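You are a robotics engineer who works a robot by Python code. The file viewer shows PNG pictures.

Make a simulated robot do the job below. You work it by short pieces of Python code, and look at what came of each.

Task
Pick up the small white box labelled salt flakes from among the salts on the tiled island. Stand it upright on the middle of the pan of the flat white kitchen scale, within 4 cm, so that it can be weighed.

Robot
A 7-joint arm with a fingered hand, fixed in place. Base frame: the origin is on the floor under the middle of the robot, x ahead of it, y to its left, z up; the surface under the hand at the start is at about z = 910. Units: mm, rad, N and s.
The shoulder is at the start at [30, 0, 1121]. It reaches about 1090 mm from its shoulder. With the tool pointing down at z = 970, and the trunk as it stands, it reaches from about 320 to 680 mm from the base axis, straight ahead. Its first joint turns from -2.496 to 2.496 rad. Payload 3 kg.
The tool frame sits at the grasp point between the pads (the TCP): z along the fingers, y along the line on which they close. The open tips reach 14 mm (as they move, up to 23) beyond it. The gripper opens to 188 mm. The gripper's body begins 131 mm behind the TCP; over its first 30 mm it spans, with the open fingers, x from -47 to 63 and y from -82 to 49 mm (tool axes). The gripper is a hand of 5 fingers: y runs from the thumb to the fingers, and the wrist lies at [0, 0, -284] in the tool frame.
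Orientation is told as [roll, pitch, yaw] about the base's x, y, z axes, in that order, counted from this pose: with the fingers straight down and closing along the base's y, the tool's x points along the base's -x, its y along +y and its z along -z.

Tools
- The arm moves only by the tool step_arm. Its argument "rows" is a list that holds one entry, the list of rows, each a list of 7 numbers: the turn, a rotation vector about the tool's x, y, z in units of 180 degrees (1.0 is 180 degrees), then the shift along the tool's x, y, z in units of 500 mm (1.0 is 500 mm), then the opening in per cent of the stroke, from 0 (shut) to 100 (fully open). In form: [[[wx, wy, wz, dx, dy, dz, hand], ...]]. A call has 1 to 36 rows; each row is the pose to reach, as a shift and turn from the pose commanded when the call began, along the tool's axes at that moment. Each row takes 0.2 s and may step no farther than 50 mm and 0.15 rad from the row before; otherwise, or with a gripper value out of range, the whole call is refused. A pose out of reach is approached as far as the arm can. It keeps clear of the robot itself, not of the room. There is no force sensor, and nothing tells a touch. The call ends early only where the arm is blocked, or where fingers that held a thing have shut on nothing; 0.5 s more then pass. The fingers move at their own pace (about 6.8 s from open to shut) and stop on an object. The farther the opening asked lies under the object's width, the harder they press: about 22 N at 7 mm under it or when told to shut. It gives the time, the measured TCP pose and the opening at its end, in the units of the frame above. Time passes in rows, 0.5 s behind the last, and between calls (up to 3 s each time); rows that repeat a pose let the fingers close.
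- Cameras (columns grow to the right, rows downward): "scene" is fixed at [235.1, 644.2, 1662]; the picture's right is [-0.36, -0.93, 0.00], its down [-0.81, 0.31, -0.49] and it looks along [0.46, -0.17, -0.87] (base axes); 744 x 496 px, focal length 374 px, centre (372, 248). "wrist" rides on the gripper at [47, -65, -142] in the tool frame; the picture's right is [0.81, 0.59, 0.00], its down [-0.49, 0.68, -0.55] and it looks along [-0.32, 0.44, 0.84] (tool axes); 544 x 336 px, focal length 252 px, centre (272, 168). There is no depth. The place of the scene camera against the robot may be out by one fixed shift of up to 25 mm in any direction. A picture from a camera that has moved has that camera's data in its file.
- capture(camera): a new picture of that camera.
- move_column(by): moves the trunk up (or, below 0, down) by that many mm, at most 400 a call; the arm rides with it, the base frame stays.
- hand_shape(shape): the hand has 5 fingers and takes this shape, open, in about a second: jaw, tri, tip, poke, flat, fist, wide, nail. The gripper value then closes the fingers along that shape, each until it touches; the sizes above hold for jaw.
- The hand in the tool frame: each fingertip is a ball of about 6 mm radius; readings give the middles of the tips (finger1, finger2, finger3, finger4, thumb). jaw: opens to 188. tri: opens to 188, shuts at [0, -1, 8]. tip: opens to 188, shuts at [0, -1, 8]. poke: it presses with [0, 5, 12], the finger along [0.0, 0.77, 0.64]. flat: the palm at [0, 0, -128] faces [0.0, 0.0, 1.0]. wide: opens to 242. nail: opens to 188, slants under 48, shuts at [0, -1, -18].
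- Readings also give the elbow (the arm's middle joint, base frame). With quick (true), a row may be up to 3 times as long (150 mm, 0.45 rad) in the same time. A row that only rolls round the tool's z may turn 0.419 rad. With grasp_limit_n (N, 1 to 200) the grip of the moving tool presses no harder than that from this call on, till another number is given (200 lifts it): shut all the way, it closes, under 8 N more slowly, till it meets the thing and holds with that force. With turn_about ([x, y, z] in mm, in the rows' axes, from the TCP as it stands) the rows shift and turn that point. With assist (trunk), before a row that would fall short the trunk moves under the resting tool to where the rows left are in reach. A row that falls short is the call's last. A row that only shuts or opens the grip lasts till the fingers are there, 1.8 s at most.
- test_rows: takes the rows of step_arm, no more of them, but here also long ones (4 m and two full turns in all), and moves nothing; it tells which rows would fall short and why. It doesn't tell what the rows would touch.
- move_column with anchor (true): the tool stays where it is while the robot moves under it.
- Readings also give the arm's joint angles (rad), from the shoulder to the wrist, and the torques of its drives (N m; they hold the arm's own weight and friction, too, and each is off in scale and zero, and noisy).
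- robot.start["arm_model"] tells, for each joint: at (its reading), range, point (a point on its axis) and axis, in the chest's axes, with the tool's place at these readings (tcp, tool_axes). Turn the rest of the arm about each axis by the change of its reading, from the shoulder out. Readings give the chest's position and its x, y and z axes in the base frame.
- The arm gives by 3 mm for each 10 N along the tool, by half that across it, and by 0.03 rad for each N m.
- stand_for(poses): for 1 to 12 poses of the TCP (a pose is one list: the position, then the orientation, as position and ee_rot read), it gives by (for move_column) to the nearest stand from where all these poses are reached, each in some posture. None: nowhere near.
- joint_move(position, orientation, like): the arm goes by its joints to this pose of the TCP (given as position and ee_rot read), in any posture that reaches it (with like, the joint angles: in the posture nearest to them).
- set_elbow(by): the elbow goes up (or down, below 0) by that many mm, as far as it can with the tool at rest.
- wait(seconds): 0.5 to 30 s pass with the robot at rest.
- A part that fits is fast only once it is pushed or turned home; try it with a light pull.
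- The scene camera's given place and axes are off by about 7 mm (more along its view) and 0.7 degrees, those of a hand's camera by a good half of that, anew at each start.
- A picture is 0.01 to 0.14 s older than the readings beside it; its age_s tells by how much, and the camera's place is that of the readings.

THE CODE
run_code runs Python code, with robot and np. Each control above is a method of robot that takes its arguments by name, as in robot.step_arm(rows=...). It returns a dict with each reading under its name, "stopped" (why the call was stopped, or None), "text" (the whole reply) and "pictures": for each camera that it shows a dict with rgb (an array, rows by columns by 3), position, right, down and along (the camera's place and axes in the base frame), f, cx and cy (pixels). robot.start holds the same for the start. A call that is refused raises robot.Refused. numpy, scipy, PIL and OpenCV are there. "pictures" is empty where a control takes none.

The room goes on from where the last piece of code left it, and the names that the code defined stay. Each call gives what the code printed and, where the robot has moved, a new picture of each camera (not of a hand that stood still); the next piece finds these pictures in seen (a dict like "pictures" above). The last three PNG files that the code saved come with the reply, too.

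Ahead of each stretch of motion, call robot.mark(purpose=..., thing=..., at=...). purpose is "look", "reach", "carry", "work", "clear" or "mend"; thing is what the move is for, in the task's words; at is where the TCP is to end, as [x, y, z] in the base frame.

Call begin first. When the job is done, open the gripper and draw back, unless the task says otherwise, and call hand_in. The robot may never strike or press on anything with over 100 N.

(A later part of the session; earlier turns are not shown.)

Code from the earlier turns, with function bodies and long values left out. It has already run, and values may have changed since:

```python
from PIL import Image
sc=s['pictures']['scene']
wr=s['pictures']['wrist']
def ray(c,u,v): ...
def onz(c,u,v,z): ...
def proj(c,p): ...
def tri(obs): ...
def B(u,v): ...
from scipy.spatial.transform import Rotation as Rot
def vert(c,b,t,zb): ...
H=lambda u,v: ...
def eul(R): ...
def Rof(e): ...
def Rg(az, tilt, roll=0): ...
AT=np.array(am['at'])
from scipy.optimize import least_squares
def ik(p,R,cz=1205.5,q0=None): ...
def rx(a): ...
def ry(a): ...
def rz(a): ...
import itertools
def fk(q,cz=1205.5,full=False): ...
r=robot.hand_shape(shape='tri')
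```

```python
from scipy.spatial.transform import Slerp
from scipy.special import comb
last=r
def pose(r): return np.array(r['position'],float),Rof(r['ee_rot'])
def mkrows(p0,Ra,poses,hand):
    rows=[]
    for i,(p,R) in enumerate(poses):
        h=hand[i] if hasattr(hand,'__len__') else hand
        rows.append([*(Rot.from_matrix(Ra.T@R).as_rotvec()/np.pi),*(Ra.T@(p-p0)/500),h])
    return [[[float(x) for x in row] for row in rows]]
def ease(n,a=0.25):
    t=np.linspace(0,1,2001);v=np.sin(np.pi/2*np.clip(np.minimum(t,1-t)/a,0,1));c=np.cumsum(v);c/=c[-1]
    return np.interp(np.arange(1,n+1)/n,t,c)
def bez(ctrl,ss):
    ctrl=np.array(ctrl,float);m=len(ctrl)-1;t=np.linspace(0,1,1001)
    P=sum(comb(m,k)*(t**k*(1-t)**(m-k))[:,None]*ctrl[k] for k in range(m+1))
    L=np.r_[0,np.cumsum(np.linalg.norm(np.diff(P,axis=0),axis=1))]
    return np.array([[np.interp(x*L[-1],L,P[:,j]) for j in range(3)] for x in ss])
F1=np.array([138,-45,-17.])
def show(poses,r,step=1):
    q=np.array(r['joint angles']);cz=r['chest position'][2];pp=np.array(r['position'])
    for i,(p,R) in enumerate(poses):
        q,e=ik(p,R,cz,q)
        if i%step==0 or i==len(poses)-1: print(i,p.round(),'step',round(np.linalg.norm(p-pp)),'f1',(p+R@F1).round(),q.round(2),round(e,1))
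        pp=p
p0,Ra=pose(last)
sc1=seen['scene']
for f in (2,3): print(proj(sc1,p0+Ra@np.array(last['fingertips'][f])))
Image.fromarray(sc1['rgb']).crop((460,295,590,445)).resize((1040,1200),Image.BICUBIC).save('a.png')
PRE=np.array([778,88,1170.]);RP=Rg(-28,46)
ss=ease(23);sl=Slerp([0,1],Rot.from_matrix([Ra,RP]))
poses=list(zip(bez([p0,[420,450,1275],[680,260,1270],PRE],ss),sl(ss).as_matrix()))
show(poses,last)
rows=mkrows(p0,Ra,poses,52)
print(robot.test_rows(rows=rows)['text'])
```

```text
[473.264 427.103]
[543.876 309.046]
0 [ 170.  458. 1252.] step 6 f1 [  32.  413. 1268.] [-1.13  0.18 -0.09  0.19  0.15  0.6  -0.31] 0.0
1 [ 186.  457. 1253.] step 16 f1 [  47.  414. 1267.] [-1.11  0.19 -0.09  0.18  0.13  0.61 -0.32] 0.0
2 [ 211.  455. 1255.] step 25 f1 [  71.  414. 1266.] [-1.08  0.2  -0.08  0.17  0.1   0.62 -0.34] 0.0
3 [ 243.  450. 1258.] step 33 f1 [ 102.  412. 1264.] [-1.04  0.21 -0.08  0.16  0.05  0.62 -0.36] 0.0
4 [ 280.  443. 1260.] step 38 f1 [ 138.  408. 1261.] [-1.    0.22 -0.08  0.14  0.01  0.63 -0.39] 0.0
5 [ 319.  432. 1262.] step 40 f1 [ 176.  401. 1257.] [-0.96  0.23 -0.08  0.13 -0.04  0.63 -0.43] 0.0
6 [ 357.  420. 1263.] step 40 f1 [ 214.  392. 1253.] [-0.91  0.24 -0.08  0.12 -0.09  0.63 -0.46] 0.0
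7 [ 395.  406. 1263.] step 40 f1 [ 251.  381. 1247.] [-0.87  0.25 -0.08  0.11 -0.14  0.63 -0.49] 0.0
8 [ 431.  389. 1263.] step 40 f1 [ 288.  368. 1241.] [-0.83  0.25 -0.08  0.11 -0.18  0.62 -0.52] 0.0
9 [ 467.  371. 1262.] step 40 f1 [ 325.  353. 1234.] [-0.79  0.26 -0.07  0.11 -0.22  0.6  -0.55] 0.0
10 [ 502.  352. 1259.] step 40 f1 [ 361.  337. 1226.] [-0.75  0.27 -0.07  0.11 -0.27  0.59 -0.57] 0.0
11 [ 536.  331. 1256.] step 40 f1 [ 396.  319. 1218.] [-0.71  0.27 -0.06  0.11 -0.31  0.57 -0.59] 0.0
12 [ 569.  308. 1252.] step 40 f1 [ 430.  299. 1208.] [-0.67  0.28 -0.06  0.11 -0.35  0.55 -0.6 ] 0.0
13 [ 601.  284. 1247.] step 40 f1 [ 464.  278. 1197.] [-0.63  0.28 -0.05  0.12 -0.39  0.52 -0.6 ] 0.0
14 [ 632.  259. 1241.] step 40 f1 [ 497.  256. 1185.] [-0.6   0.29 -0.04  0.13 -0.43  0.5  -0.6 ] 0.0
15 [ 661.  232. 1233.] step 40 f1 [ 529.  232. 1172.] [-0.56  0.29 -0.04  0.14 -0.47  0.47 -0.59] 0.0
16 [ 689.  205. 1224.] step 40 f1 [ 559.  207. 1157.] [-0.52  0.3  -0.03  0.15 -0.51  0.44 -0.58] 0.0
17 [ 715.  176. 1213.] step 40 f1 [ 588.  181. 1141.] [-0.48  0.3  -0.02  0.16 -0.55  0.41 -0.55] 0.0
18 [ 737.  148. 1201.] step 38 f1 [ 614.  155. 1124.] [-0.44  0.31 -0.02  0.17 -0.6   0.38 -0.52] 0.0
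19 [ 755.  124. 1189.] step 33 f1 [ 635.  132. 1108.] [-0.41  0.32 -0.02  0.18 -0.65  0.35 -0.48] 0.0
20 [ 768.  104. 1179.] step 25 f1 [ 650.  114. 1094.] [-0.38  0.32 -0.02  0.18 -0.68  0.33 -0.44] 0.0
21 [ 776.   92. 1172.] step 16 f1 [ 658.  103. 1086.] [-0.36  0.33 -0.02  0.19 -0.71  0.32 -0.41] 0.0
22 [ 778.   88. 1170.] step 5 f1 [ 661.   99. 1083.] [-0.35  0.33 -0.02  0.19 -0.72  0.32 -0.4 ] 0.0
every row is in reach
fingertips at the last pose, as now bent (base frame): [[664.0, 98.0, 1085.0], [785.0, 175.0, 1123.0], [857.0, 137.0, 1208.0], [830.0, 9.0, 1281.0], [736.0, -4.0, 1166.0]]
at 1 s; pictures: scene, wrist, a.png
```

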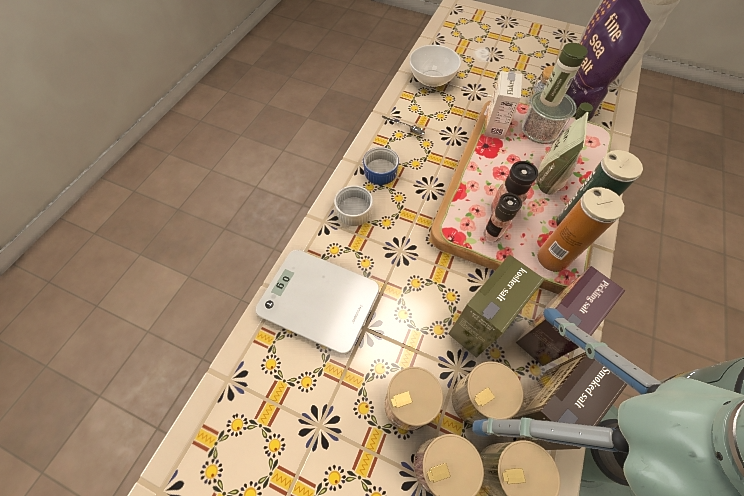

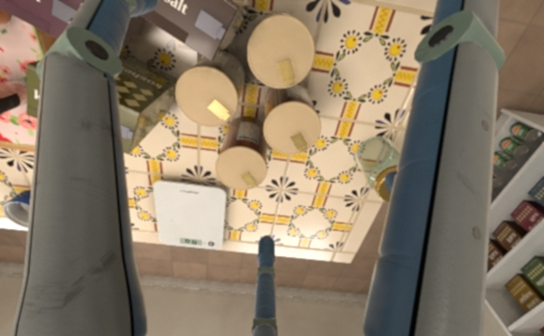

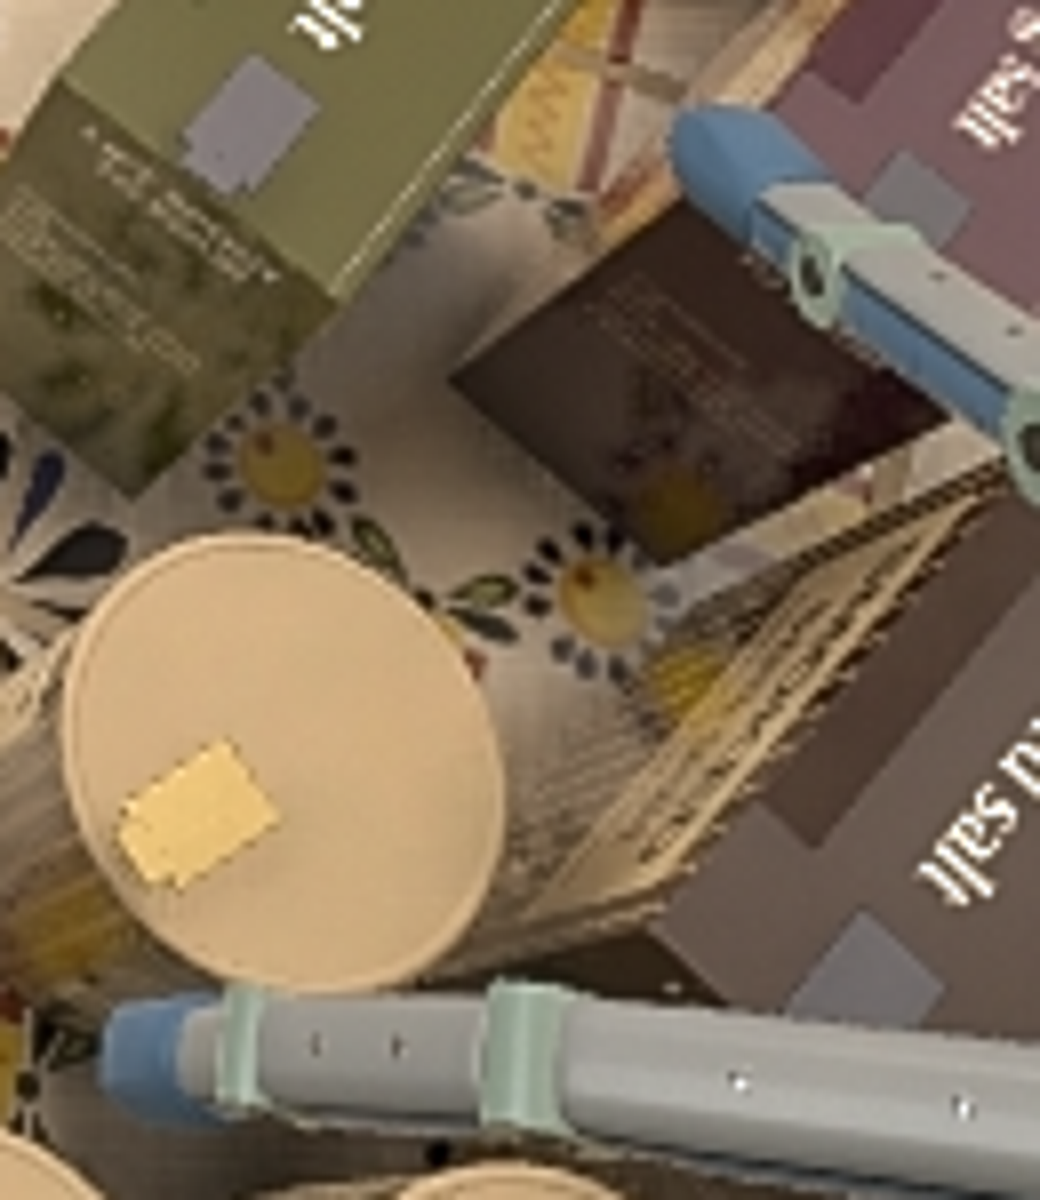

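```python
robot.mark(purpose="reach",thing="small white box labelled salt flakes",at=PRE.tolist())
last=robot.step_arm(rows=rows)
print(last['text'])
```

```text
time: 5.9
position: [778.3, 86.2, 1173.2]
ee_rot: [0.005, -0.802, -0.493]
finger_gap: 97.2
shape: tri
fingertips: [[138.5, -45.0, -18.9], [32.2, 44.1, 7.7], [-32.2, 44.2, 8.4], [-138.3, -45.4, -19.0], [-0.9, -55.3, 7.3]]
joint angles: [-0.265, 0.326, -0.077, 0.19, -0.648, 0.316, -0.401]
joint torques: [-0.34, -16.4, -0.46, -4.27, -1.1, -0.27, -0.01]
elbow: [391.0, 137.5, 1448.3]
joints allow a turn about the tool's z of: [4.014, -2.618]
trunk travel left (down, up): [-229.0, 261.0]
chest position: [-0.6, -0.3, 1205.5]
chest axes: [[1.0, 0.0, 0.0], [0.0, 1.0, 0.0001], [0.0, -0.0001, 1.0]]
at 6 s; pictures: scene, wrist
```

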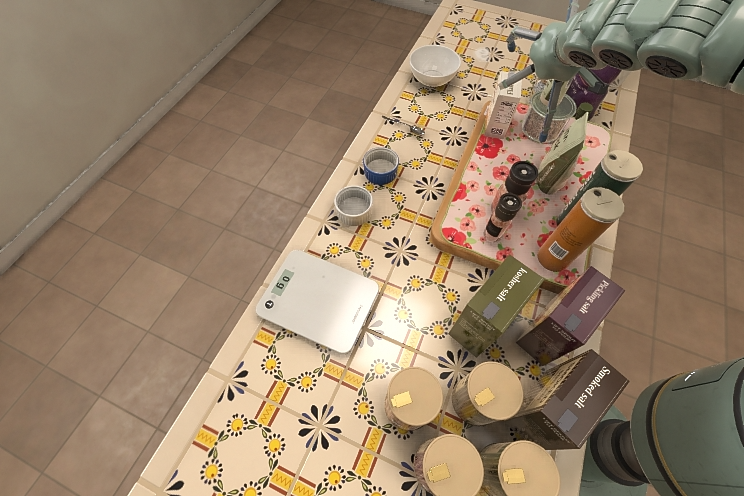

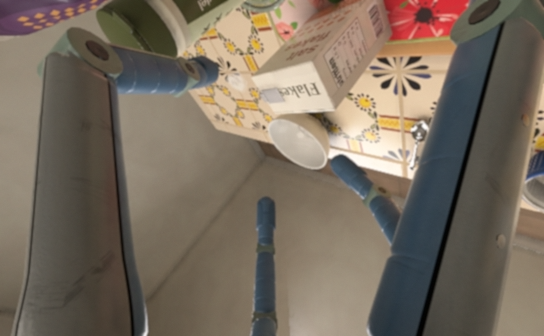

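```python
w2=seen['wrist'];sc2=seen['scene']
print({k:v for k,v in w2.items() if k!='rgb'})
Image.fromarray(w2['rgb']).crop((235,0,405,125)).resize((1360,1000),Image.BICUBIC).save('a.png')
Image.fromarray(w2['rgb']).resize((1632,1008),Image.BICUBIC).save('b.png')
Image.fromarray(sc2['rgb']).crop((400,0,640,180)).resize((1440,1080),Image.BICUBIC).save('c.png')
```

```text
{'position': array([ 629. ,   92.2, 1236.1]), 'right': array([-0.22 ,  0.785, -0.579]), 'down': array([0.273, 0.619, 0.736]), 'along': array([ 0.936,  0.004, -0.351]), 'f': 252.3, 'cx': 272.0, 'cy': 168.0, 'age_s': 0.106}
at 6 s; pictures: a.png, b.png, c.png
```

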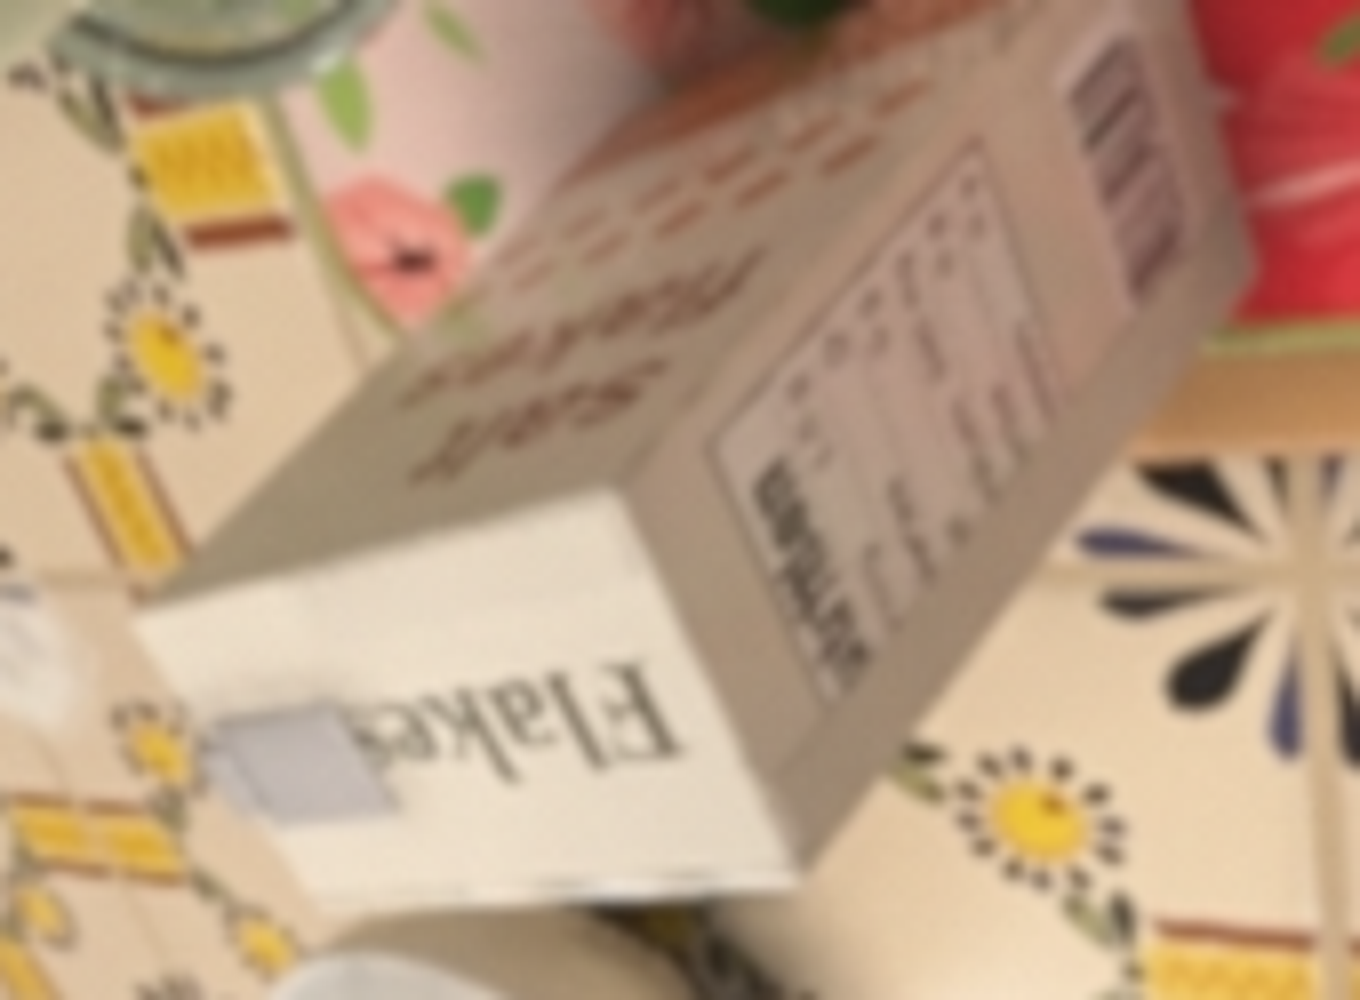

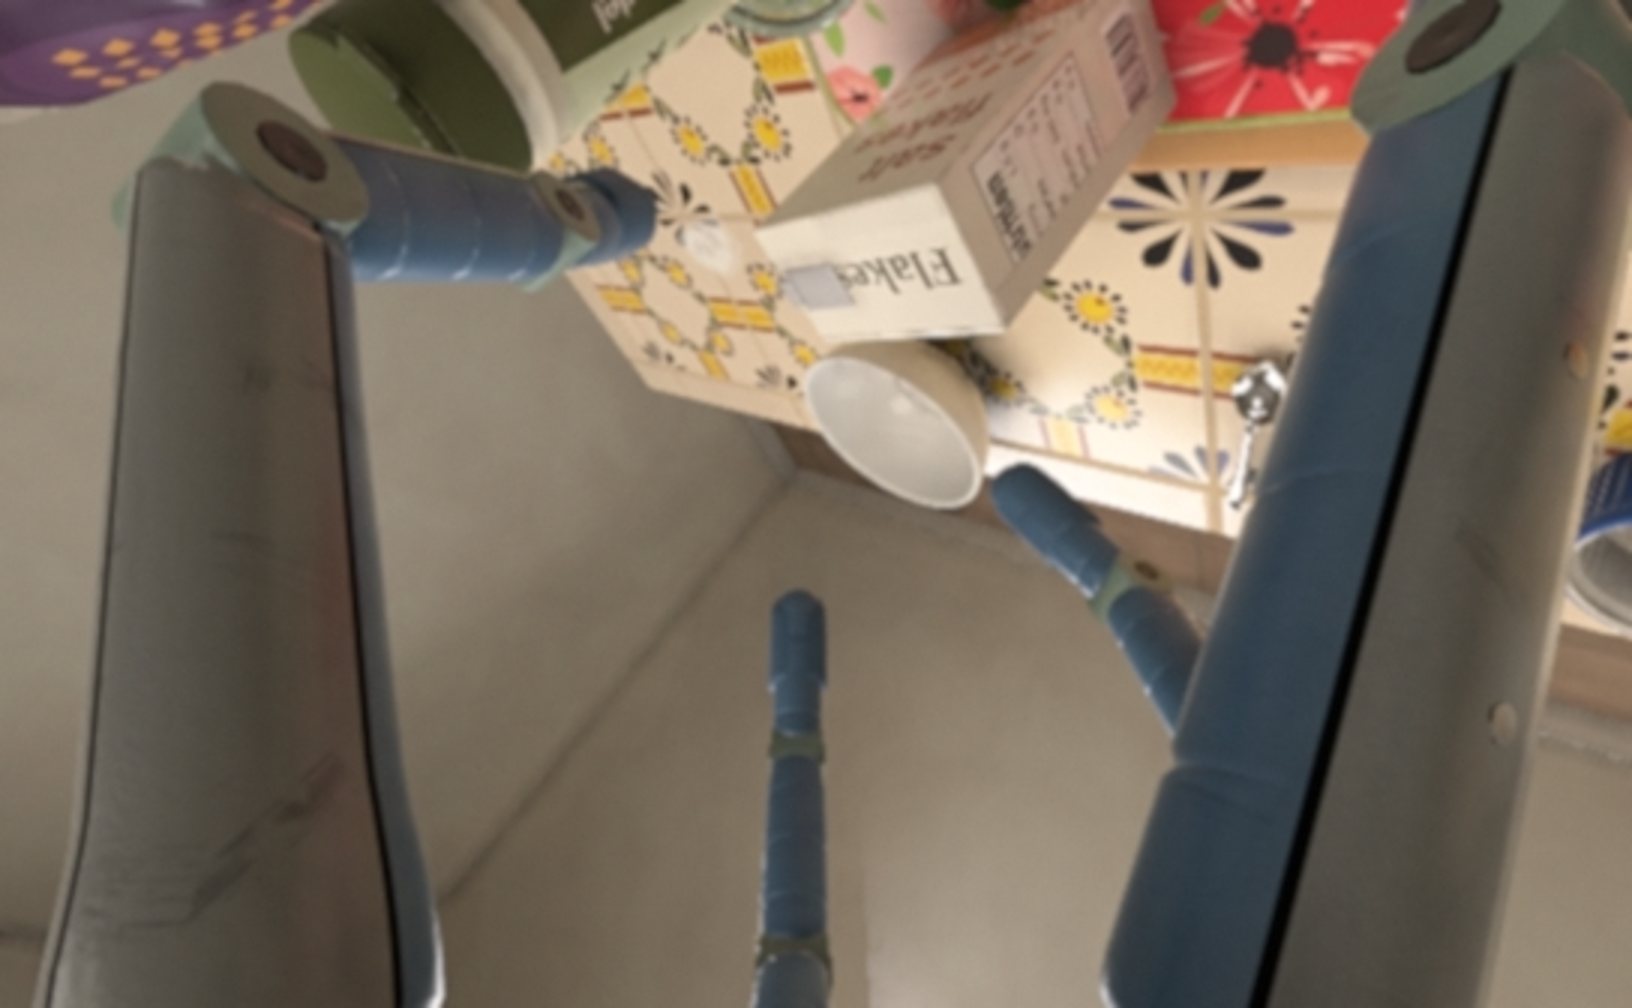

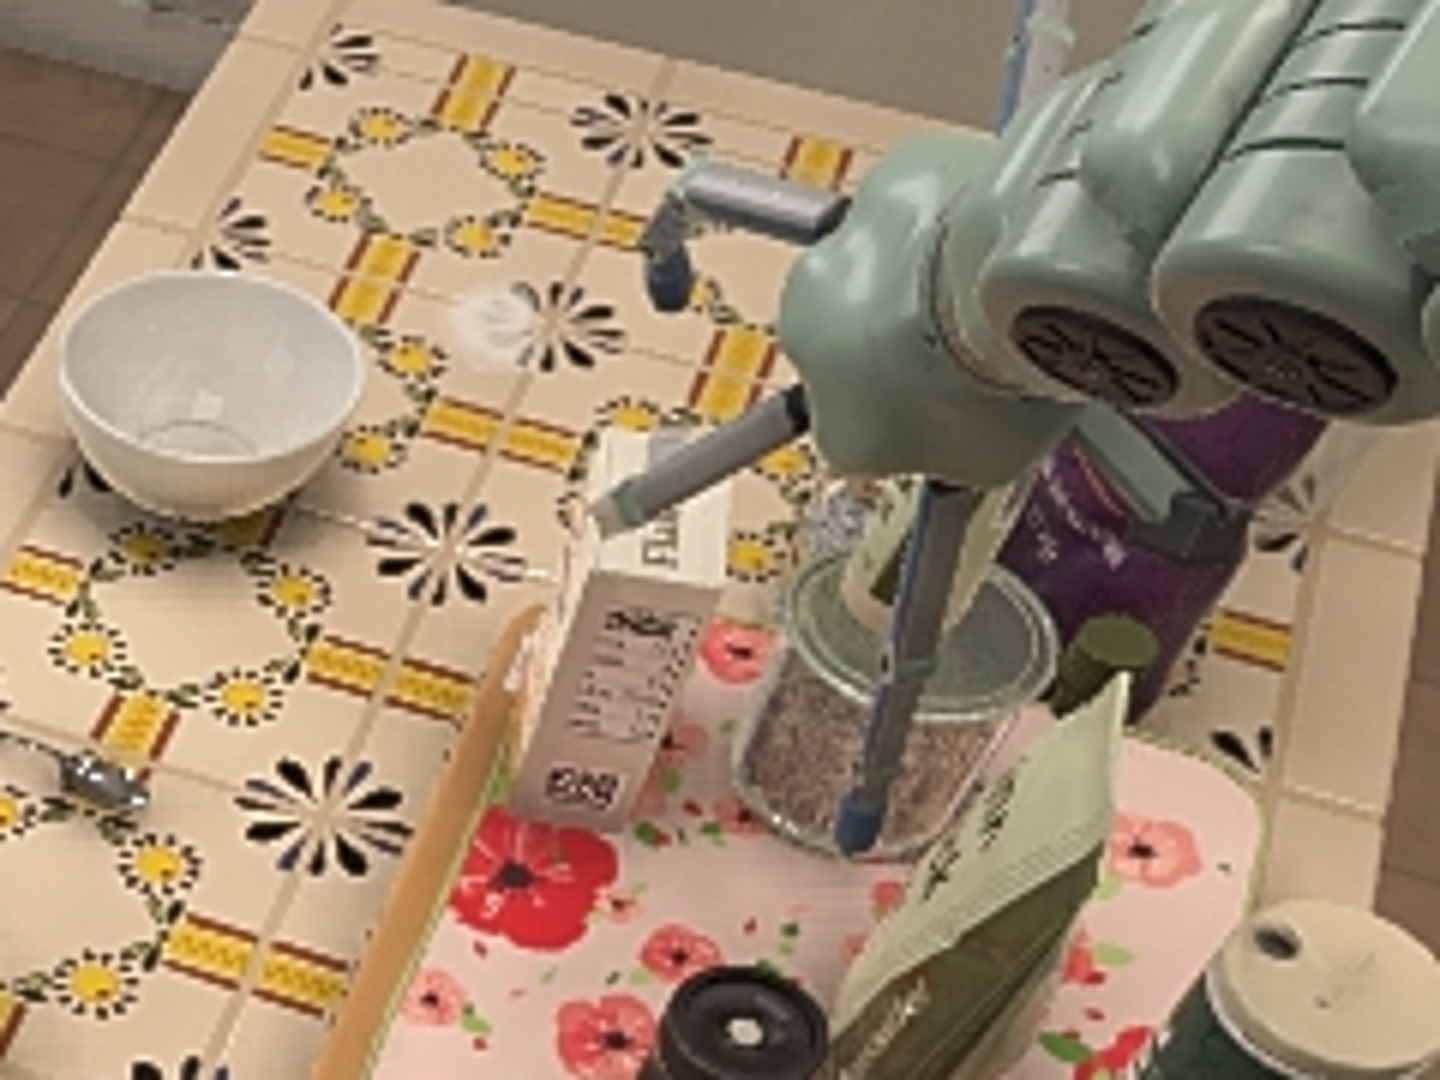

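```python
A=lambda u,v:(235+u/8,v/8)
W=lambda u,v:(u/3,v/3)
C=lambda u,v:(400+u/6,v/6)
D=lambda u,v:(470+u/14,55+v/14)
pts={
 'tNL':[('s',D(400,562)),('w2',A(800,882))],
 'tNR':[('s',D(706,603)),('w2',A(617,482))],
 'tFR':[('s',D(735,262)),('w2',A(132,617))],
 'tFL':[('s',D(432,230)),('w2',A(330,908))],
 'bNL':[('s',D(207,1130)),('w2',A(1262,265))],
 'poppy':[('s',C(515,875)),('w2',W(1272,46))],
 'pink':[('s',C(742,652)),('w2',A(408,260))],
 'fl1':[('s',C(325,812)),('w2',W(1198,214))],
 'fl2':[('s',C(550,326)),('w2',W(677,214))],
 'sun1':[('s',C(240,705)),('w2',W(1095,306))],
 'sun2':[('s',C(752,557)),('w2',W(766,133))],
 'sun3':[('s',C(88,648)),('w2',W(1111,408))],
 'button':[('s',H(539,608)),('w1',W(634,731))],
 'disp':[('s',H(565,565)),('w1',W(573,724))],
 'logo':[('s',H(715,628)),('w1',W(568,576))],
 'fl3':[('s',H(638,853)),('w1',W(845,568))],
 'lid1':[('s',H(829,793)),('w1',W(724,503))],
 'lid2':[('s',H(989,782)),('w1',W(620,288))],
 'lid3':[('s',H(906,932)),('w1',W(877,382))],
 'lid4':[('s',H(1058,946)),('w1',W(842,155))],
 'sun4':[('s',H(612,765)),('w1',W(764,616))],
 'sun5':[('s',H(422,943)),('w1',W(965,705))],
}
cams={'s':sc,'w1':wr,'w2':w2}
for n,o in pts.items(): print(n,tri([(cams[c],*uv) for c,uv in o]))
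p2,R2=pose(last);ft=np.array(last['fingertips']);FT=p2+ft@R2.T
p1,R1=pose(r);FT1=p1+np.array([[138.5,-45,-19],[59,81.2,8.4],[-59.1,80.9,8.2],[-138.5,-45,-19],[0,-100.4,8.4]])@R1.T
known=[('s',C(857,835),FT[0]),('s',C(672,295),FT[2]),('s',(460+140/8,295+1048/8),FT1[2]),('s',(460+712/8,295+145/8),FT1[3]),('w2',W(799,615),FT[2]),('w2',W(1017,488),FT[1]),('w2',W(625,205),FT[4]),('w1',W(800,728),FT1[2])]
for c,uv,P in known: print(c,np.round(uv,1),proj(cams[c],P))
def corr(c,x):
    M=np.array([c['right'],c['down'],c['along']]).T
    M2=M@Rot.from_rotvec(x[3:6]).as_matrix()
    d=dict(c);d.update(position=c['position']+M@x[:3],right=M2[:,0],down=M2[:,1],along=M2[:,2]);return d
def bundle():
    names=list(pts)
    x0=np.r_[np.zeros(12),910,np.concatenate([tri([(cams[c],*uv) for c,uv in pts[n]])[0] for n in names])]
    def f(x):
        cc={k:corr(v,x[:6] if k=='s' else x[6:12]) for k,v in cams.items()}
        res=[x[:3]/14,x[3:6]/0.012,x[6:9]/4,x[9:12]/0.007,[(x[12]-910)/4]]
        for i,n in enumerate(names):
            P=x[13+3*i:16+3*i]
            for c,uv in pts[n]: res.append((proj(cc[c],P)-uv)/0.5)
            if n[:2]=='fl' or n[:3]=='sun': res.append([(P[2]-x[12])/0.7])
        for c,uv,P in known: res.append((proj(cc[c],P)-uv)/(1.0 if c=='s' else 1.5))
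        return np.concatenate(res)
    o=least_squares(f,x0);x=o.x
    return x,{n:x[13+3*i:16+3*i] for i,n in enumerate(names)},o.cost
X,PP,cost=bundle();print(X[:13],cost)
for n,v in PP.items(): print(n,v.round(1))
```

```text
tNL (array([ 817.2,  106.3, 1079. ]), [array([ 0.1, -1.7]), array([ 3.1, -2.8])])
tNR (array([ 790.1,   64.3, 1077.5]), [array([-0.1, -1.1]), array([ 2. , -2.4])])
tFR (array([ 858.2,   16.8, 1081.7]), [array([ 0.3, -0.8]), array([ 1.5, -1. ])])
tFL (array([ 887.3,   58.4, 1079.8]), [array([ 0.3, -1.1]), array([ 1.8, -1.2])])
bNL (array([817.5, 105.4, 950.8]), [array([-0.4, -0.9]), array([ 1.5, -2.3])])
poppy (array([788.3, 117.5, 946.1]), [array([-0.4, -0.8]), array([ 1.6, -2.5])])
pink (array([ 812.2,   23.3, 1032.8]), [array([-0. , -6.1]), array([ 10.2, -12.5])])
fl1 (array([884.8, 150.2, 905.6]), [array([-0.1, -0.5]), array([ 0.8, -0.9])])
fl2 (array([1182.1, -145.5,  896.9]), [array([ 0.7, -1.7]), array([ 1.9, -0.9])])
sun1 (array([971.9, 150.4, 899.6]), [array([-0.2, -1.4]), array([ 1.8, -1.8])])
sun2 (array([ 844.8,   -0.2, 1044.4]), [array([ 1. , -4.8]), array([ 8.2, -7.1])])
sun3 (array([1027.6,  206.2,  905.2]), [array([-0.1, -1.1]), array([ 1.3, -1.1])])
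button (array([572.3, 741.7, 927.6]), [array([ 0.5, -1.2]), array([ 0.9, -0.2])])
disp (array([611.7, 704. , 925.7]), [array([ 0.7, -1.5]), array([ 1.3, -0.2])])
logo (array([485.7, 578.4, 931.3]), [array([ 0.6, -1.4]), array([ 1.4, -0.1])])
fl3 (array([318.2, 715.7, 905. ]), [array([ 0.3, -1.8]), array([ 1.2, -0.2])])
lid1 (array([ 291.2,  550.6, 1037.6]), [array([ 0.4, -2.1]), array([ 1.8, -0.2])])
lid2 (array([ 253.5,  428.8, 1036.4]), [array([ 0.5, -2.1]), array([ 2.4, -0. ])])
lid3 (array([ 183.4,  538.8, 1037.2]), [array([-0. , -0.5]), array([ 0.4, -0.1])])
lid4 (array([ 136.9,  441.4, 1037.7]), [array([-0.1, -0.6]), array([ 0.6, -0.1])])
sun4 (array([400.6, 715.5, 908.7]), [array([ 0.6, -2.1]), array([ 1.5, -0.2])])
sun5 (array([317.8, 910.1, 909. ]), [array([ 0.6, -2.3]), array([ 1.2, -0.2])])
s [542.8 139.2] [541.002 136.056]
s [512.   49.2] [510.56   46.128]
s [477.5 426. ] [473.264 427.103]
s [549.  313.1] [545.383 305.762]
w2 [266.3 205. ] [270.408 208.543]
w2 [339.  162.7] [344.211 168.774]
w2 [208.3  68.3] [211.682  79.759]
w1 [266.7 242.7] [271.713 246.297]
[ -8.731  -3.049  -2.232  -0.007   0.004  -0.024  -0.398  10.442  -1.246
   0.029   0.014  -0.003 897.838] 1014.5652549930508
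tNL [ 831.2  111.  1071.3]
tNR [ 803.8   65.6 1067.4]
tFR [ 887.2    9.2 1062.9]
tFL [ 911.3   57.7 1065.7]
bNL [820.  110.  944.2]
poppy [787.9 122.8 942.4]
pink [ 844.9   14.3 1012.4]
fl1 [886.3 155.6 897.6]
fl2 [1179.  -139.4  896.3]
sun1 [971.9 155.8 896.6]
sun2 [1009.1  -89.3  901.8]
sun3 [1031.9  212.7  896.8]
button [572.9 750.5 907. ]
disp [614.4 712.9 903.9]
logo [486.  582.2 916.8]
fl3 [311.  717.4 897.7]
lid1 [ 288.6  552.1 1035.1]
lid2 [ 252.8  428.6 1035.5]
lid3 [ 180.6  538.4 1039.5]
lid4 [ 135.2  440.4 1042.3]
sun4 [394.9 719.4 897.7]
sun5 [307.1 914.9 897.7]
at 6 s; pictures: none, as the robot has not moved
```

```python
pts.pop('pink');pts.pop('sun2')
X,PP,cost=bundle();print(X[:13],cost)
for n,v in PP.items(): print(n,v.round(1))
CS=corr(sc,X[:6]);CW2=corr(w2,X[6:12]);CW1=corr(wr,X[6:12])
for c,uv,P in known: print(c,np.round(uv,1),proj({'s':CS,'w1':CW1,'w2':CW2}[c],P))
def boxpts(b):
    cx,cy,zt,a,L,T,Hh=b
    u=np.array([np.cos(a),np.sin(a),0]);n=np.array([-np.sin(a),np.cos(a),0]);c=np.array([cx,cy,zt])
    return {k+k2+k3:c+u*su*L/2+n*sn*T/2-[0,0,Hh*sz] for k,sz in(('t',0),('b',1)) for k2,su in(('N',-1),('F',1)) for k3,sn in(('L',1),('R',-1))}
obs=[(n,c,uv) for n in('tNL','tNR','tFR','tFL','bNL') for c,uv in pts[n]]+[('bNR','s',D(480,1172)),('bFR','w2',A(635,112))]
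o=least_squares(lambda b:np.concatenate([proj({'s':CS,'w2':CW2}[c],boxpts(b)[n])-uv for n,c,uv in obs]),[840,60,1078,-0.6,85,50,128])
BX=o.x;print(BX,np.degrees(BX[3]),o.fun.round(1))
zb=BX[2]-BX[6]
u=np.array([np.cos(BX[3]),np.sin(BX[3]),0]);n_=np.array([-u[1],u[0],0])
def rel(v): return (round((v[0]-BX[:3])@u),round((v[0]-BX[:3])@n_)),v
print('jar',rel(vert(CS,B(615,660),B(685,510),zb)))
print('shaker',rel(vert(CS,B(600,655),B(810,185),zb)))
print('shaker top',rel(tri([(CS,*B(810,185)),(CW2,*W(385,125))])))
print('pouch',rel(vert(CS,B(650,1030),B(865,760),zb)))
print('grinder big',rel(vert(CS,H(1008,415),H(1048,343),zb)))
print('grinder small',rel(vert(CS,H(990,465),H(1020,405),zb)))
print('orange',rel(vert(CS,H(1112,510),H(1205,405),zb)))
print('pouch far',rel([onz(CS,*B(885,555),1100)]))
```

```text
[-10.553  -9.171  -9.264  -0.008   0.005  -0.004   0.475   3.938   1.92
  -0.003   0.013  -0.001 908.573] 32.288928016967866
tNL [ 820.5  111.3 1082.8]
tNR [ 791.6   69.7 1082.3]
tFR [ 861.1   22.3 1084.5]
tFL [ 890.8   63.9 1082.3]
bNL [817.2 111.4 957.6]
poppy [788.2 123.1 953. ]
fl1 [884.8 156.5 908.9]
fl2 [1170.4 -129.3  908.4]
sun1 [968.1 157.5 908.3]
sun3 [1026.8  213.5  908.7]
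button [573.5 751.8 927. ]
disp [613.  714.1 924.8]
logo [486.1 586.8 931.5]
fl3 [316.2 723.9 908.5]
lid1 [ 291.1  557.3 1039.3]
lid2 [ 252.9  434.5 1041.6]
lid3 [ 182.7  544.5 1041. ]
lid4 [ 136.5  446.7 1046.7]
sun4 [399.9 725.  908.6]
sun5 [315.8 922.1 908.6]
s [542.8 139.2] [542.449 139.323]
s [512.   49.2] [513.078  50.048]
s [477.5 426. ] [477.914 428.166]
s [549.  313.1] [548.14  310.082]
w2 [266.3 205. ] [266.361 203.21 ]
w2 [339.  162.7] [340.681 162.552]
w2 [208.3  68.3] [206.466  70.39 ]
w1 [266.7 242.7] [267.71  241.807]
[ 839.659   66.951 1083.924   -0.592   84.662   50.32   128.279] -33.94022946694471 [ 0.5 -0.4  0.7 -0.3  0.5  0.1 -0.5  0.4 -0.2  1.1  0.1 -0.2  0.4  0.3
 -0.3  0.4 -0.6 -0.  -0.  -0.  -0.7  0.2 -0.4  0.1]
jar ((14, -124), (array([782., -44., 956.]), np.float64(1034.6449844019635), np.float64(1.5)))
shaker ((16, -118), (array([787., -40., 956.]), np.float64(1170.6449844019635), np.float64(5.5)))
shaker top ((34, -111), (array([ 805.9,  -43.9, 1164. ]), [array([-0.2,  0.1]), array([-0.7, -0.2])]))
pouch ((-191, -140), (array([603.,  58., 956.]), np.float64(1112.6449844019635), np.float64(4.2)))
grinder big ((-263, -39), (array([600., 181., 956.]), np.float64(1083.6449844019635), np.float64(0.3)))
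grinder small ((-336, -23), (array([548., 235., 956.]), np.float64(1067.6449844019635), np.float64(1.8)))
orange ((-363, -156), (array([451., 140., 956.]), np.float64(1145.6449844019635), np.float64(2.1)))
pouch far ((-77, -165), [array([ 684.245,  -26.88 , 1100.   ])])
at 6 s; pictures: none, as the robot has not moved
```

```python
def grasp(az,t,uc=-8,dz=29):
    R=Rg(az,t);Cc=BX[:3]+u*uc+n_*3.3-[0,0,dz]
    return Cc-8*R[:,2],R
p0,Ra=pose(last)
for az,t in[(-34,42),(-34,44),(-34,46),(-32,44),(-30,43)]:
    G,RGp=grasp(az,t)
    ss=ease(12,0.4);sl=Slerp([0,1],Rot.from_matrix([Ra,RGp]))
    poses=list(zip(bez([p0,G-u*30+[0,0,60],G],ss),sl(np.clip(ss*1.6,0,1)).as_matrix()))
    print(az,t,G,ik(G,RGp,q0=np.array(last['joint angles'])))
    print(robot.test_rows(rows=mkrows(p0,Ra,poses+[(G+[0,0,40],RGp),(G+[0,0,80],RGp)],52))['text'])
```

```text
-34 42 [ 830.427   77.149 1060.869] (array([-0.303,  0.551, -0.024, -0.077, -0.592,  0.448, -0.628]), np.float64(2.7749993748012436))
would fall short: row 13, 14 (row 13: the arm can't take that pose from this posture; short by 41.0 mm and 0.0 rad; the last pose is in reach with the trunk moved by 100.0 mm; with assist the robot looks for a place from which the rows are in reach)
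fingertips at the last pose, as now bent (base frame): [[708.0, 105.0, 1060.0], [839.0, 124.0, 1112.0], [879.0, 98.0, 1155.0], [880.0, -10.0, 1247.0], [803.0, 30.0, 1134.0]]
-34 44 [ 830.257   77.263 1060.679] (array([-0.276,  0.528, -0.05 , -0.03 , -0.648,  0.418, -0.531]), np.float64(0.001035815515106256))
would fall short: row 14 (row 14: the arm can't take that pose from this posture; short by 32.0 mm and 0.0 rad; the last pose is in reach with the trunk moved by 50.0 mm; with assist the robot looks for a place from which the rows are in reach)
fingertips at the last pose, as now bent (base frame): [[711.0, 104.0, 1056.0], [840.0, 124.0, 1111.0], [878.0, 98.0, 1155.0], [876.0, -7.0, 1250.0], [803.0, 30.0, 1134.0]]
-34 46 [ 830.094   77.373 1060.481] (array([-0.274,  0.502, -0.057,  0.019, -0.707,  0.384, -0.427]), np.float64(0.00028843889138001236))
every row is in reach
fingertips at the last pose, as now bent (base frame): [[713.0, 102.0, 1052.0], [840.0, 124.0, 1110.0], [877.0, 99.0, 1156.0], [873.0, -5.0, 1252.0], [803.0, 30.0, 1134.0]]
-32 44 [ 830.152   77.1   1060.679] (array([-0.255,  0.495, -0.056,  0.023, -0.649,  0.378, -0.492]), np.float64(0.0003596850935909921))
every row is in reach
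fingertips at the last pose, as now bent (base frame): [[710.0, 99.0, 1056.0], [838.0, 124.0, 1111.0], [877.0, 100.0, 1155.0], [879.0, -6.0, 1250.0], [804.0, 28.0, 1134.0]]
-30 43 [ 830.139   76.883 1060.775] (array([-0.241,  0.482, -0.055,  0.04 , -0.617,  0.363, -0.526]), np.float64(0.00033208318969757026))
every row is in reach
fingertips at the last pose, as now bent (base frame): [[708.0, 95.0, 1058.0], [836.0, 124.0, 1111.0], [876.0, 101.0, 1155.0], [884.0, -5.0, 1248.0], [806.0, 27.0, 1134.0]]
at 6 s; pictures: scene, wrist
```

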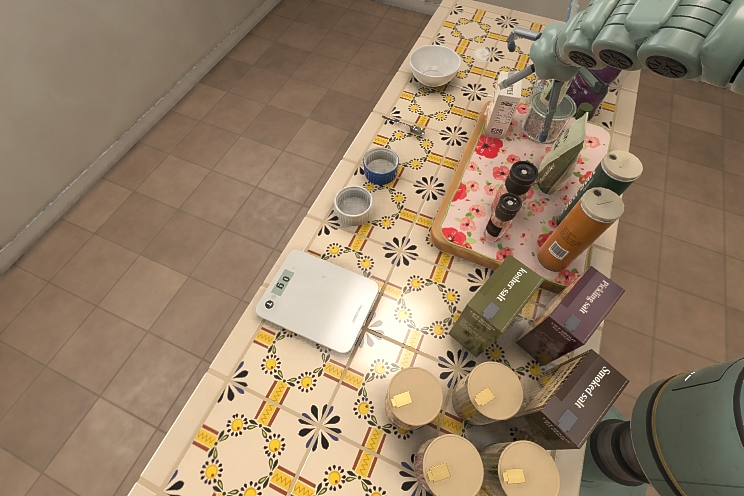

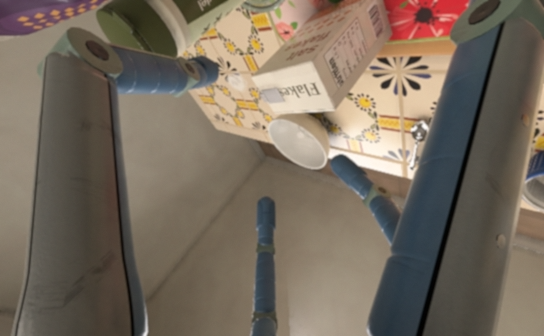

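```python
TILT=44.5
G,RGp=grasp(-31.5,TILT)
for az in (20,30,40,50): print(az,ik(np.array([533,638,1033.]),Rg(az,TILT)))
ss=ease(9,0.4);sl=Slerp([0,1],Rot.from_matrix([Ra,RGp]))
poses=list(zip(bez([p0,G-u*30+[0,0,60],G],ss),sl(np.clip(ss*1.6,0,1)).as_matrix()))
rows=mkrows(p0,Ra,poses,52)
tt=robot.test_rows(rows=rows)['text'];print(tt)
if tt.startswith('every') and ik(np.array([533,638,1033.]),Rg(40,TILT))[1]<0.5:
    robot.mark(purpose="reach",thing="small white box labelled salt flakes",at=G.round(1).tolist())
    last=robot.step_arm(rows=rows);print(G,last['text'])
```

```text
20 (array([-1.003,  0.48 , -0.077,  0.075, -0.663,  0.308, -0.479]), np.float64(0.0003772955318701))
30 (array([-0.863,  0.435, -0.139,  0.147, -0.598,  0.222, -0.57 ]), np.float64(0.000401547094285436))
40 (array([-0.802,  0.41 , -0.14 ,  0.189, -0.438,  0.151, -0.84 ]), np.float64(0.00022622139938509284))
50 (array([-0.674,  0.402, -0.183,  0.198, -0.03 ,  0.118, -1.349]), np.float64(0.001320581269613745))
every row is in reach
fingertips at the last pose, as now bent (base frame): [[710.0, 97.0, 975.0], [838.0, 124.0, 1031.0], [877.0, 100.0, 1076.0], [879.0, -5.0, 1170.0], [805.0, 28.0, 1054.0]]
[ 830.083   77.085 1060.63 ] time: 8.2
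position: [827.8, 77.1, 1059.3]
ee_rot: [-0.009, -0.779, -0.545]
finger_gap: 97.2
shape: tri
fingertips: [[138.5, -45.0, -18.9], [32.2, 44.1, 7.7], [-32.2, 44.2, 8.4], [-138.3, -45.4, -19.0], [-0.9, -55.3, 7.3]]
joint angles: [-0.314, 0.475, -0.017, 0.058, -0.682, 0.351, -0.457]
joint torques: [-1.01, -17.7, -0.43, -4.04, -1.27, -0.26, 0.02]
elbow: [443.0, 145.3, 1328.3]
joints allow a turn about the tool's z of: [3.665, -2.443]
trunk travel left (down, up): [-229.0, 261.0]
chest position: [-0.7, -0.2, 1205.8]
chest axes: [[1.0, 0.0, 0.0001], [0.0, 1.0, 0.0], [-0.0001, 0.0, 1.0]]
at 8 s; pictures: scene, wrist
```

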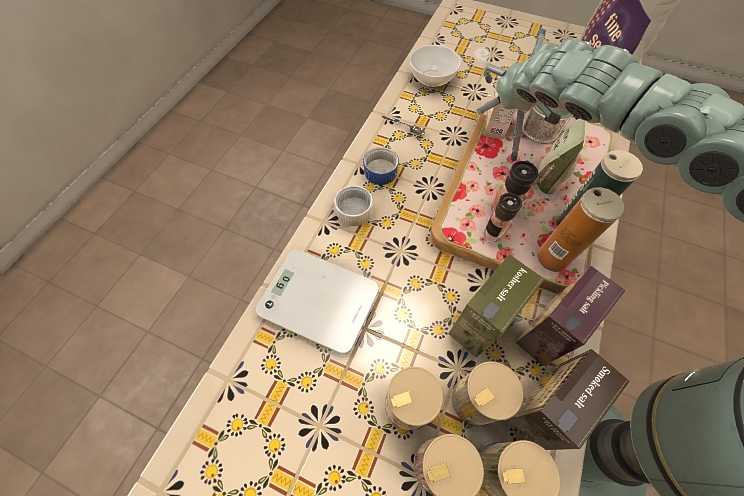

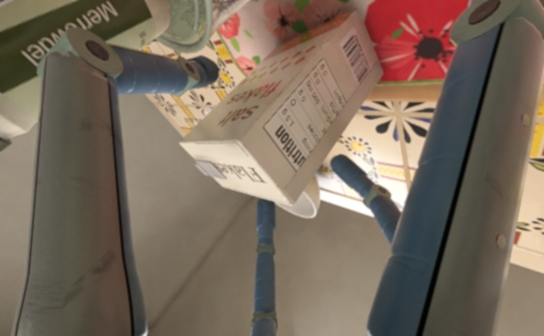

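```python
from PIL import ImageDraw
w3=seen['wrist'];r3=last;CW3=corr(w3,X[6:12])
def overlay(cam,rgb,bp,name,k=3):
    I=Image.fromarray(rgb).resize((rgb.shape[1]*k,rgb.shape[0]*k),Image.BICUBIC);d=ImageDraw.Draw(I)
    for n,P in bp.items():
        x,y=proj(cam,P)*k;d.ellipse((x-3,y-3,x+3,y+3),fill='lime');d.text((x+5,y),n,fill='cyan')
    I.save(name)
overlay(CW3,w3['rgb'],boxpts(BX),'a.png')
p3,R3=pose(last)
for f in np.array(last['fingertips']):
    v=p3+R3@f-BX[:3];print(round(v@u,1),round(v@n_,1),round(v[2],1))
```

```text
-125.4 -48.3 -108.2
-34.8 45.0 -53.0
11.5 47.2 -8.3
71.3 -39.4 86.4
-7.5 -53.2 -28.8
at 8 s; pictures: a.png
```

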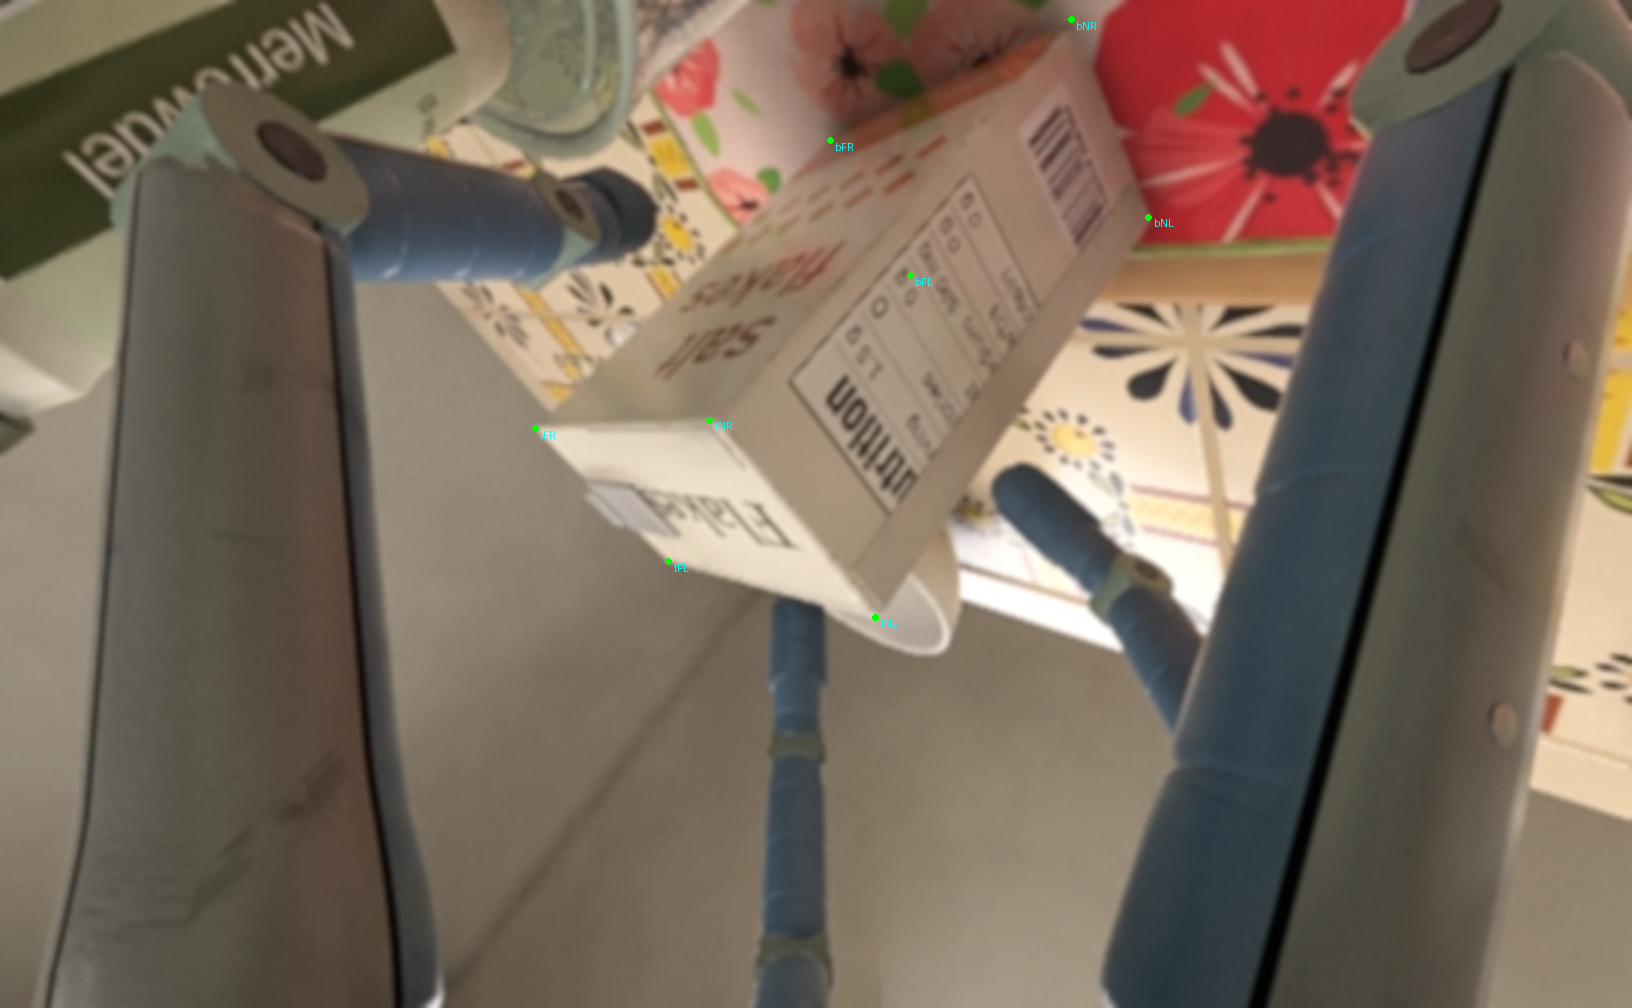

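```python
robot.mark(purpose="reach",thing="small white box labelled salt flakes",at=p3.tolist())
last=robot.step_arm(rows=[[[0,0,0,0,0,0,0]]],grasp_limit_n=15)
print(last['text'])
p4,R4=pose(last)
for f in np.array(last['fingertips']):
    v=p4+R4@f-BX[:3];print(round(v@u,1),round(v@n_,1),round(v[2],1))
```

```text
time: 10.5
position: [827.9, 76.3, 1059.1]
ee_rot: [-0.007, -0.779, -0.545]
finger_gap: 54.4
shape: tri
fingertips: [[123.4, -40.6, -5.0], [18.9, 27.2, 7.4], [-18.5, 25.3, 7.1], [-122.4, -40.2, -5.0], [-0.5, -33.4, 6.9]]
joint angles: [-0.314, 0.475, -0.017, 0.058, -0.682, 0.351, -0.457]
joint torques: [-0.21, -19.08, -0.1, -4.42, -1.32, 0.01, -0.08]
elbow: [446.1, 145.6, 1325.0]
joints allow a turn about the tool's z of: [3.665, -2.443]
trunk travel left (down, up): [-229.0, 261.0]
chest position: [-0.5, -0.2, 1205.8]
chest axes: [[1.0, 0.0, -0.0001], [0.0, 1.0, 0.0], [0.0001, 0.0, 1.0]]
-104.5 -43.7 -107.8
-24.4 27.9 -43.5
2.1 27.3 -17.0
70.2 -35.0 64.9
-8.4 -32.0 -29.2
at 10 s; pictures: scene, wrist
```

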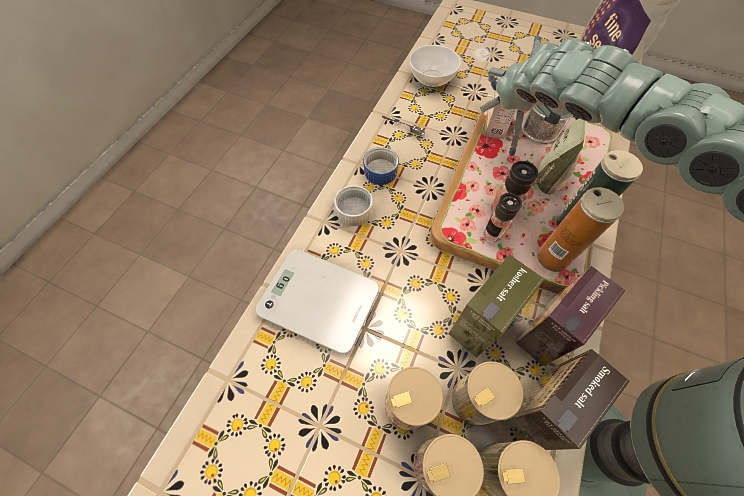

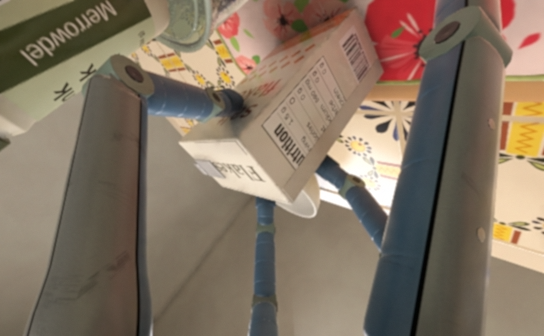

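```python
w4=seen['wrist'];r4=last
p0,Ra=pose(last)
L1=p0+[-4,8,65]
ss=ease(6,0.5)
poses=[(p,Ra) for p in bez([p0,p0+[0,0,45],L1],ss)]
rows=mkrows(p0,Ra,poses,0)
tt=robot.test_rows(rows=rows)['text'];print(tt)
if tt.startswith('every'):
    robot.mark(purpose="carry",thing="small white box labelled salt flakes",at=L1.round(1).tolist())
    last=robot.step_arm(rows=rows);print(last['text'])
```

```text
every row is in reach
fingertips at the last pose, as now bent (base frame): [[727.0, 98.0, 1041.0], [832.0, 113.0, 1106.0], [854.0, 97.0, 1132.0], [876.0, 8.0, 1214.0], [812.0, 55.0, 1119.0]]
time: 12.2
position: [826.2, 84.5, 1122.8]
ee_rot: [-0.008, -0.777, -0.542]
finger_gap: 53.7
shape: tri
fingertips: [[102.8, -32.5, 5.5], [18.9, 25.3, 7.2], [-18.5, 25.3, 7.1], [-102.1, -32.2, 4.7], [-0.5, -33.4, 6.9]]
joint angles: [-0.298, 0.463, -0.038, 0.016, -0.625, 0.41, -0.572]
joint torques: [-0.75, -23.3, -0.5, -8.02, -1.97, -1.73, -0.01]
elbow: [438.9, 146.5, 1354.8]
joints allow a turn about the tool's z of: [3.84, -2.443]
trunk travel left (down, up): [-229.0, 261.0]
chest position: [-0.5, -0.2, 1205.8]
chest axes: [[1.0, 0.0, -0.0001], [0.0, 1.0, 0.0], [0.0001, 0.0, 1.0]]
at 12 s; pictures: scene, wrist
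```

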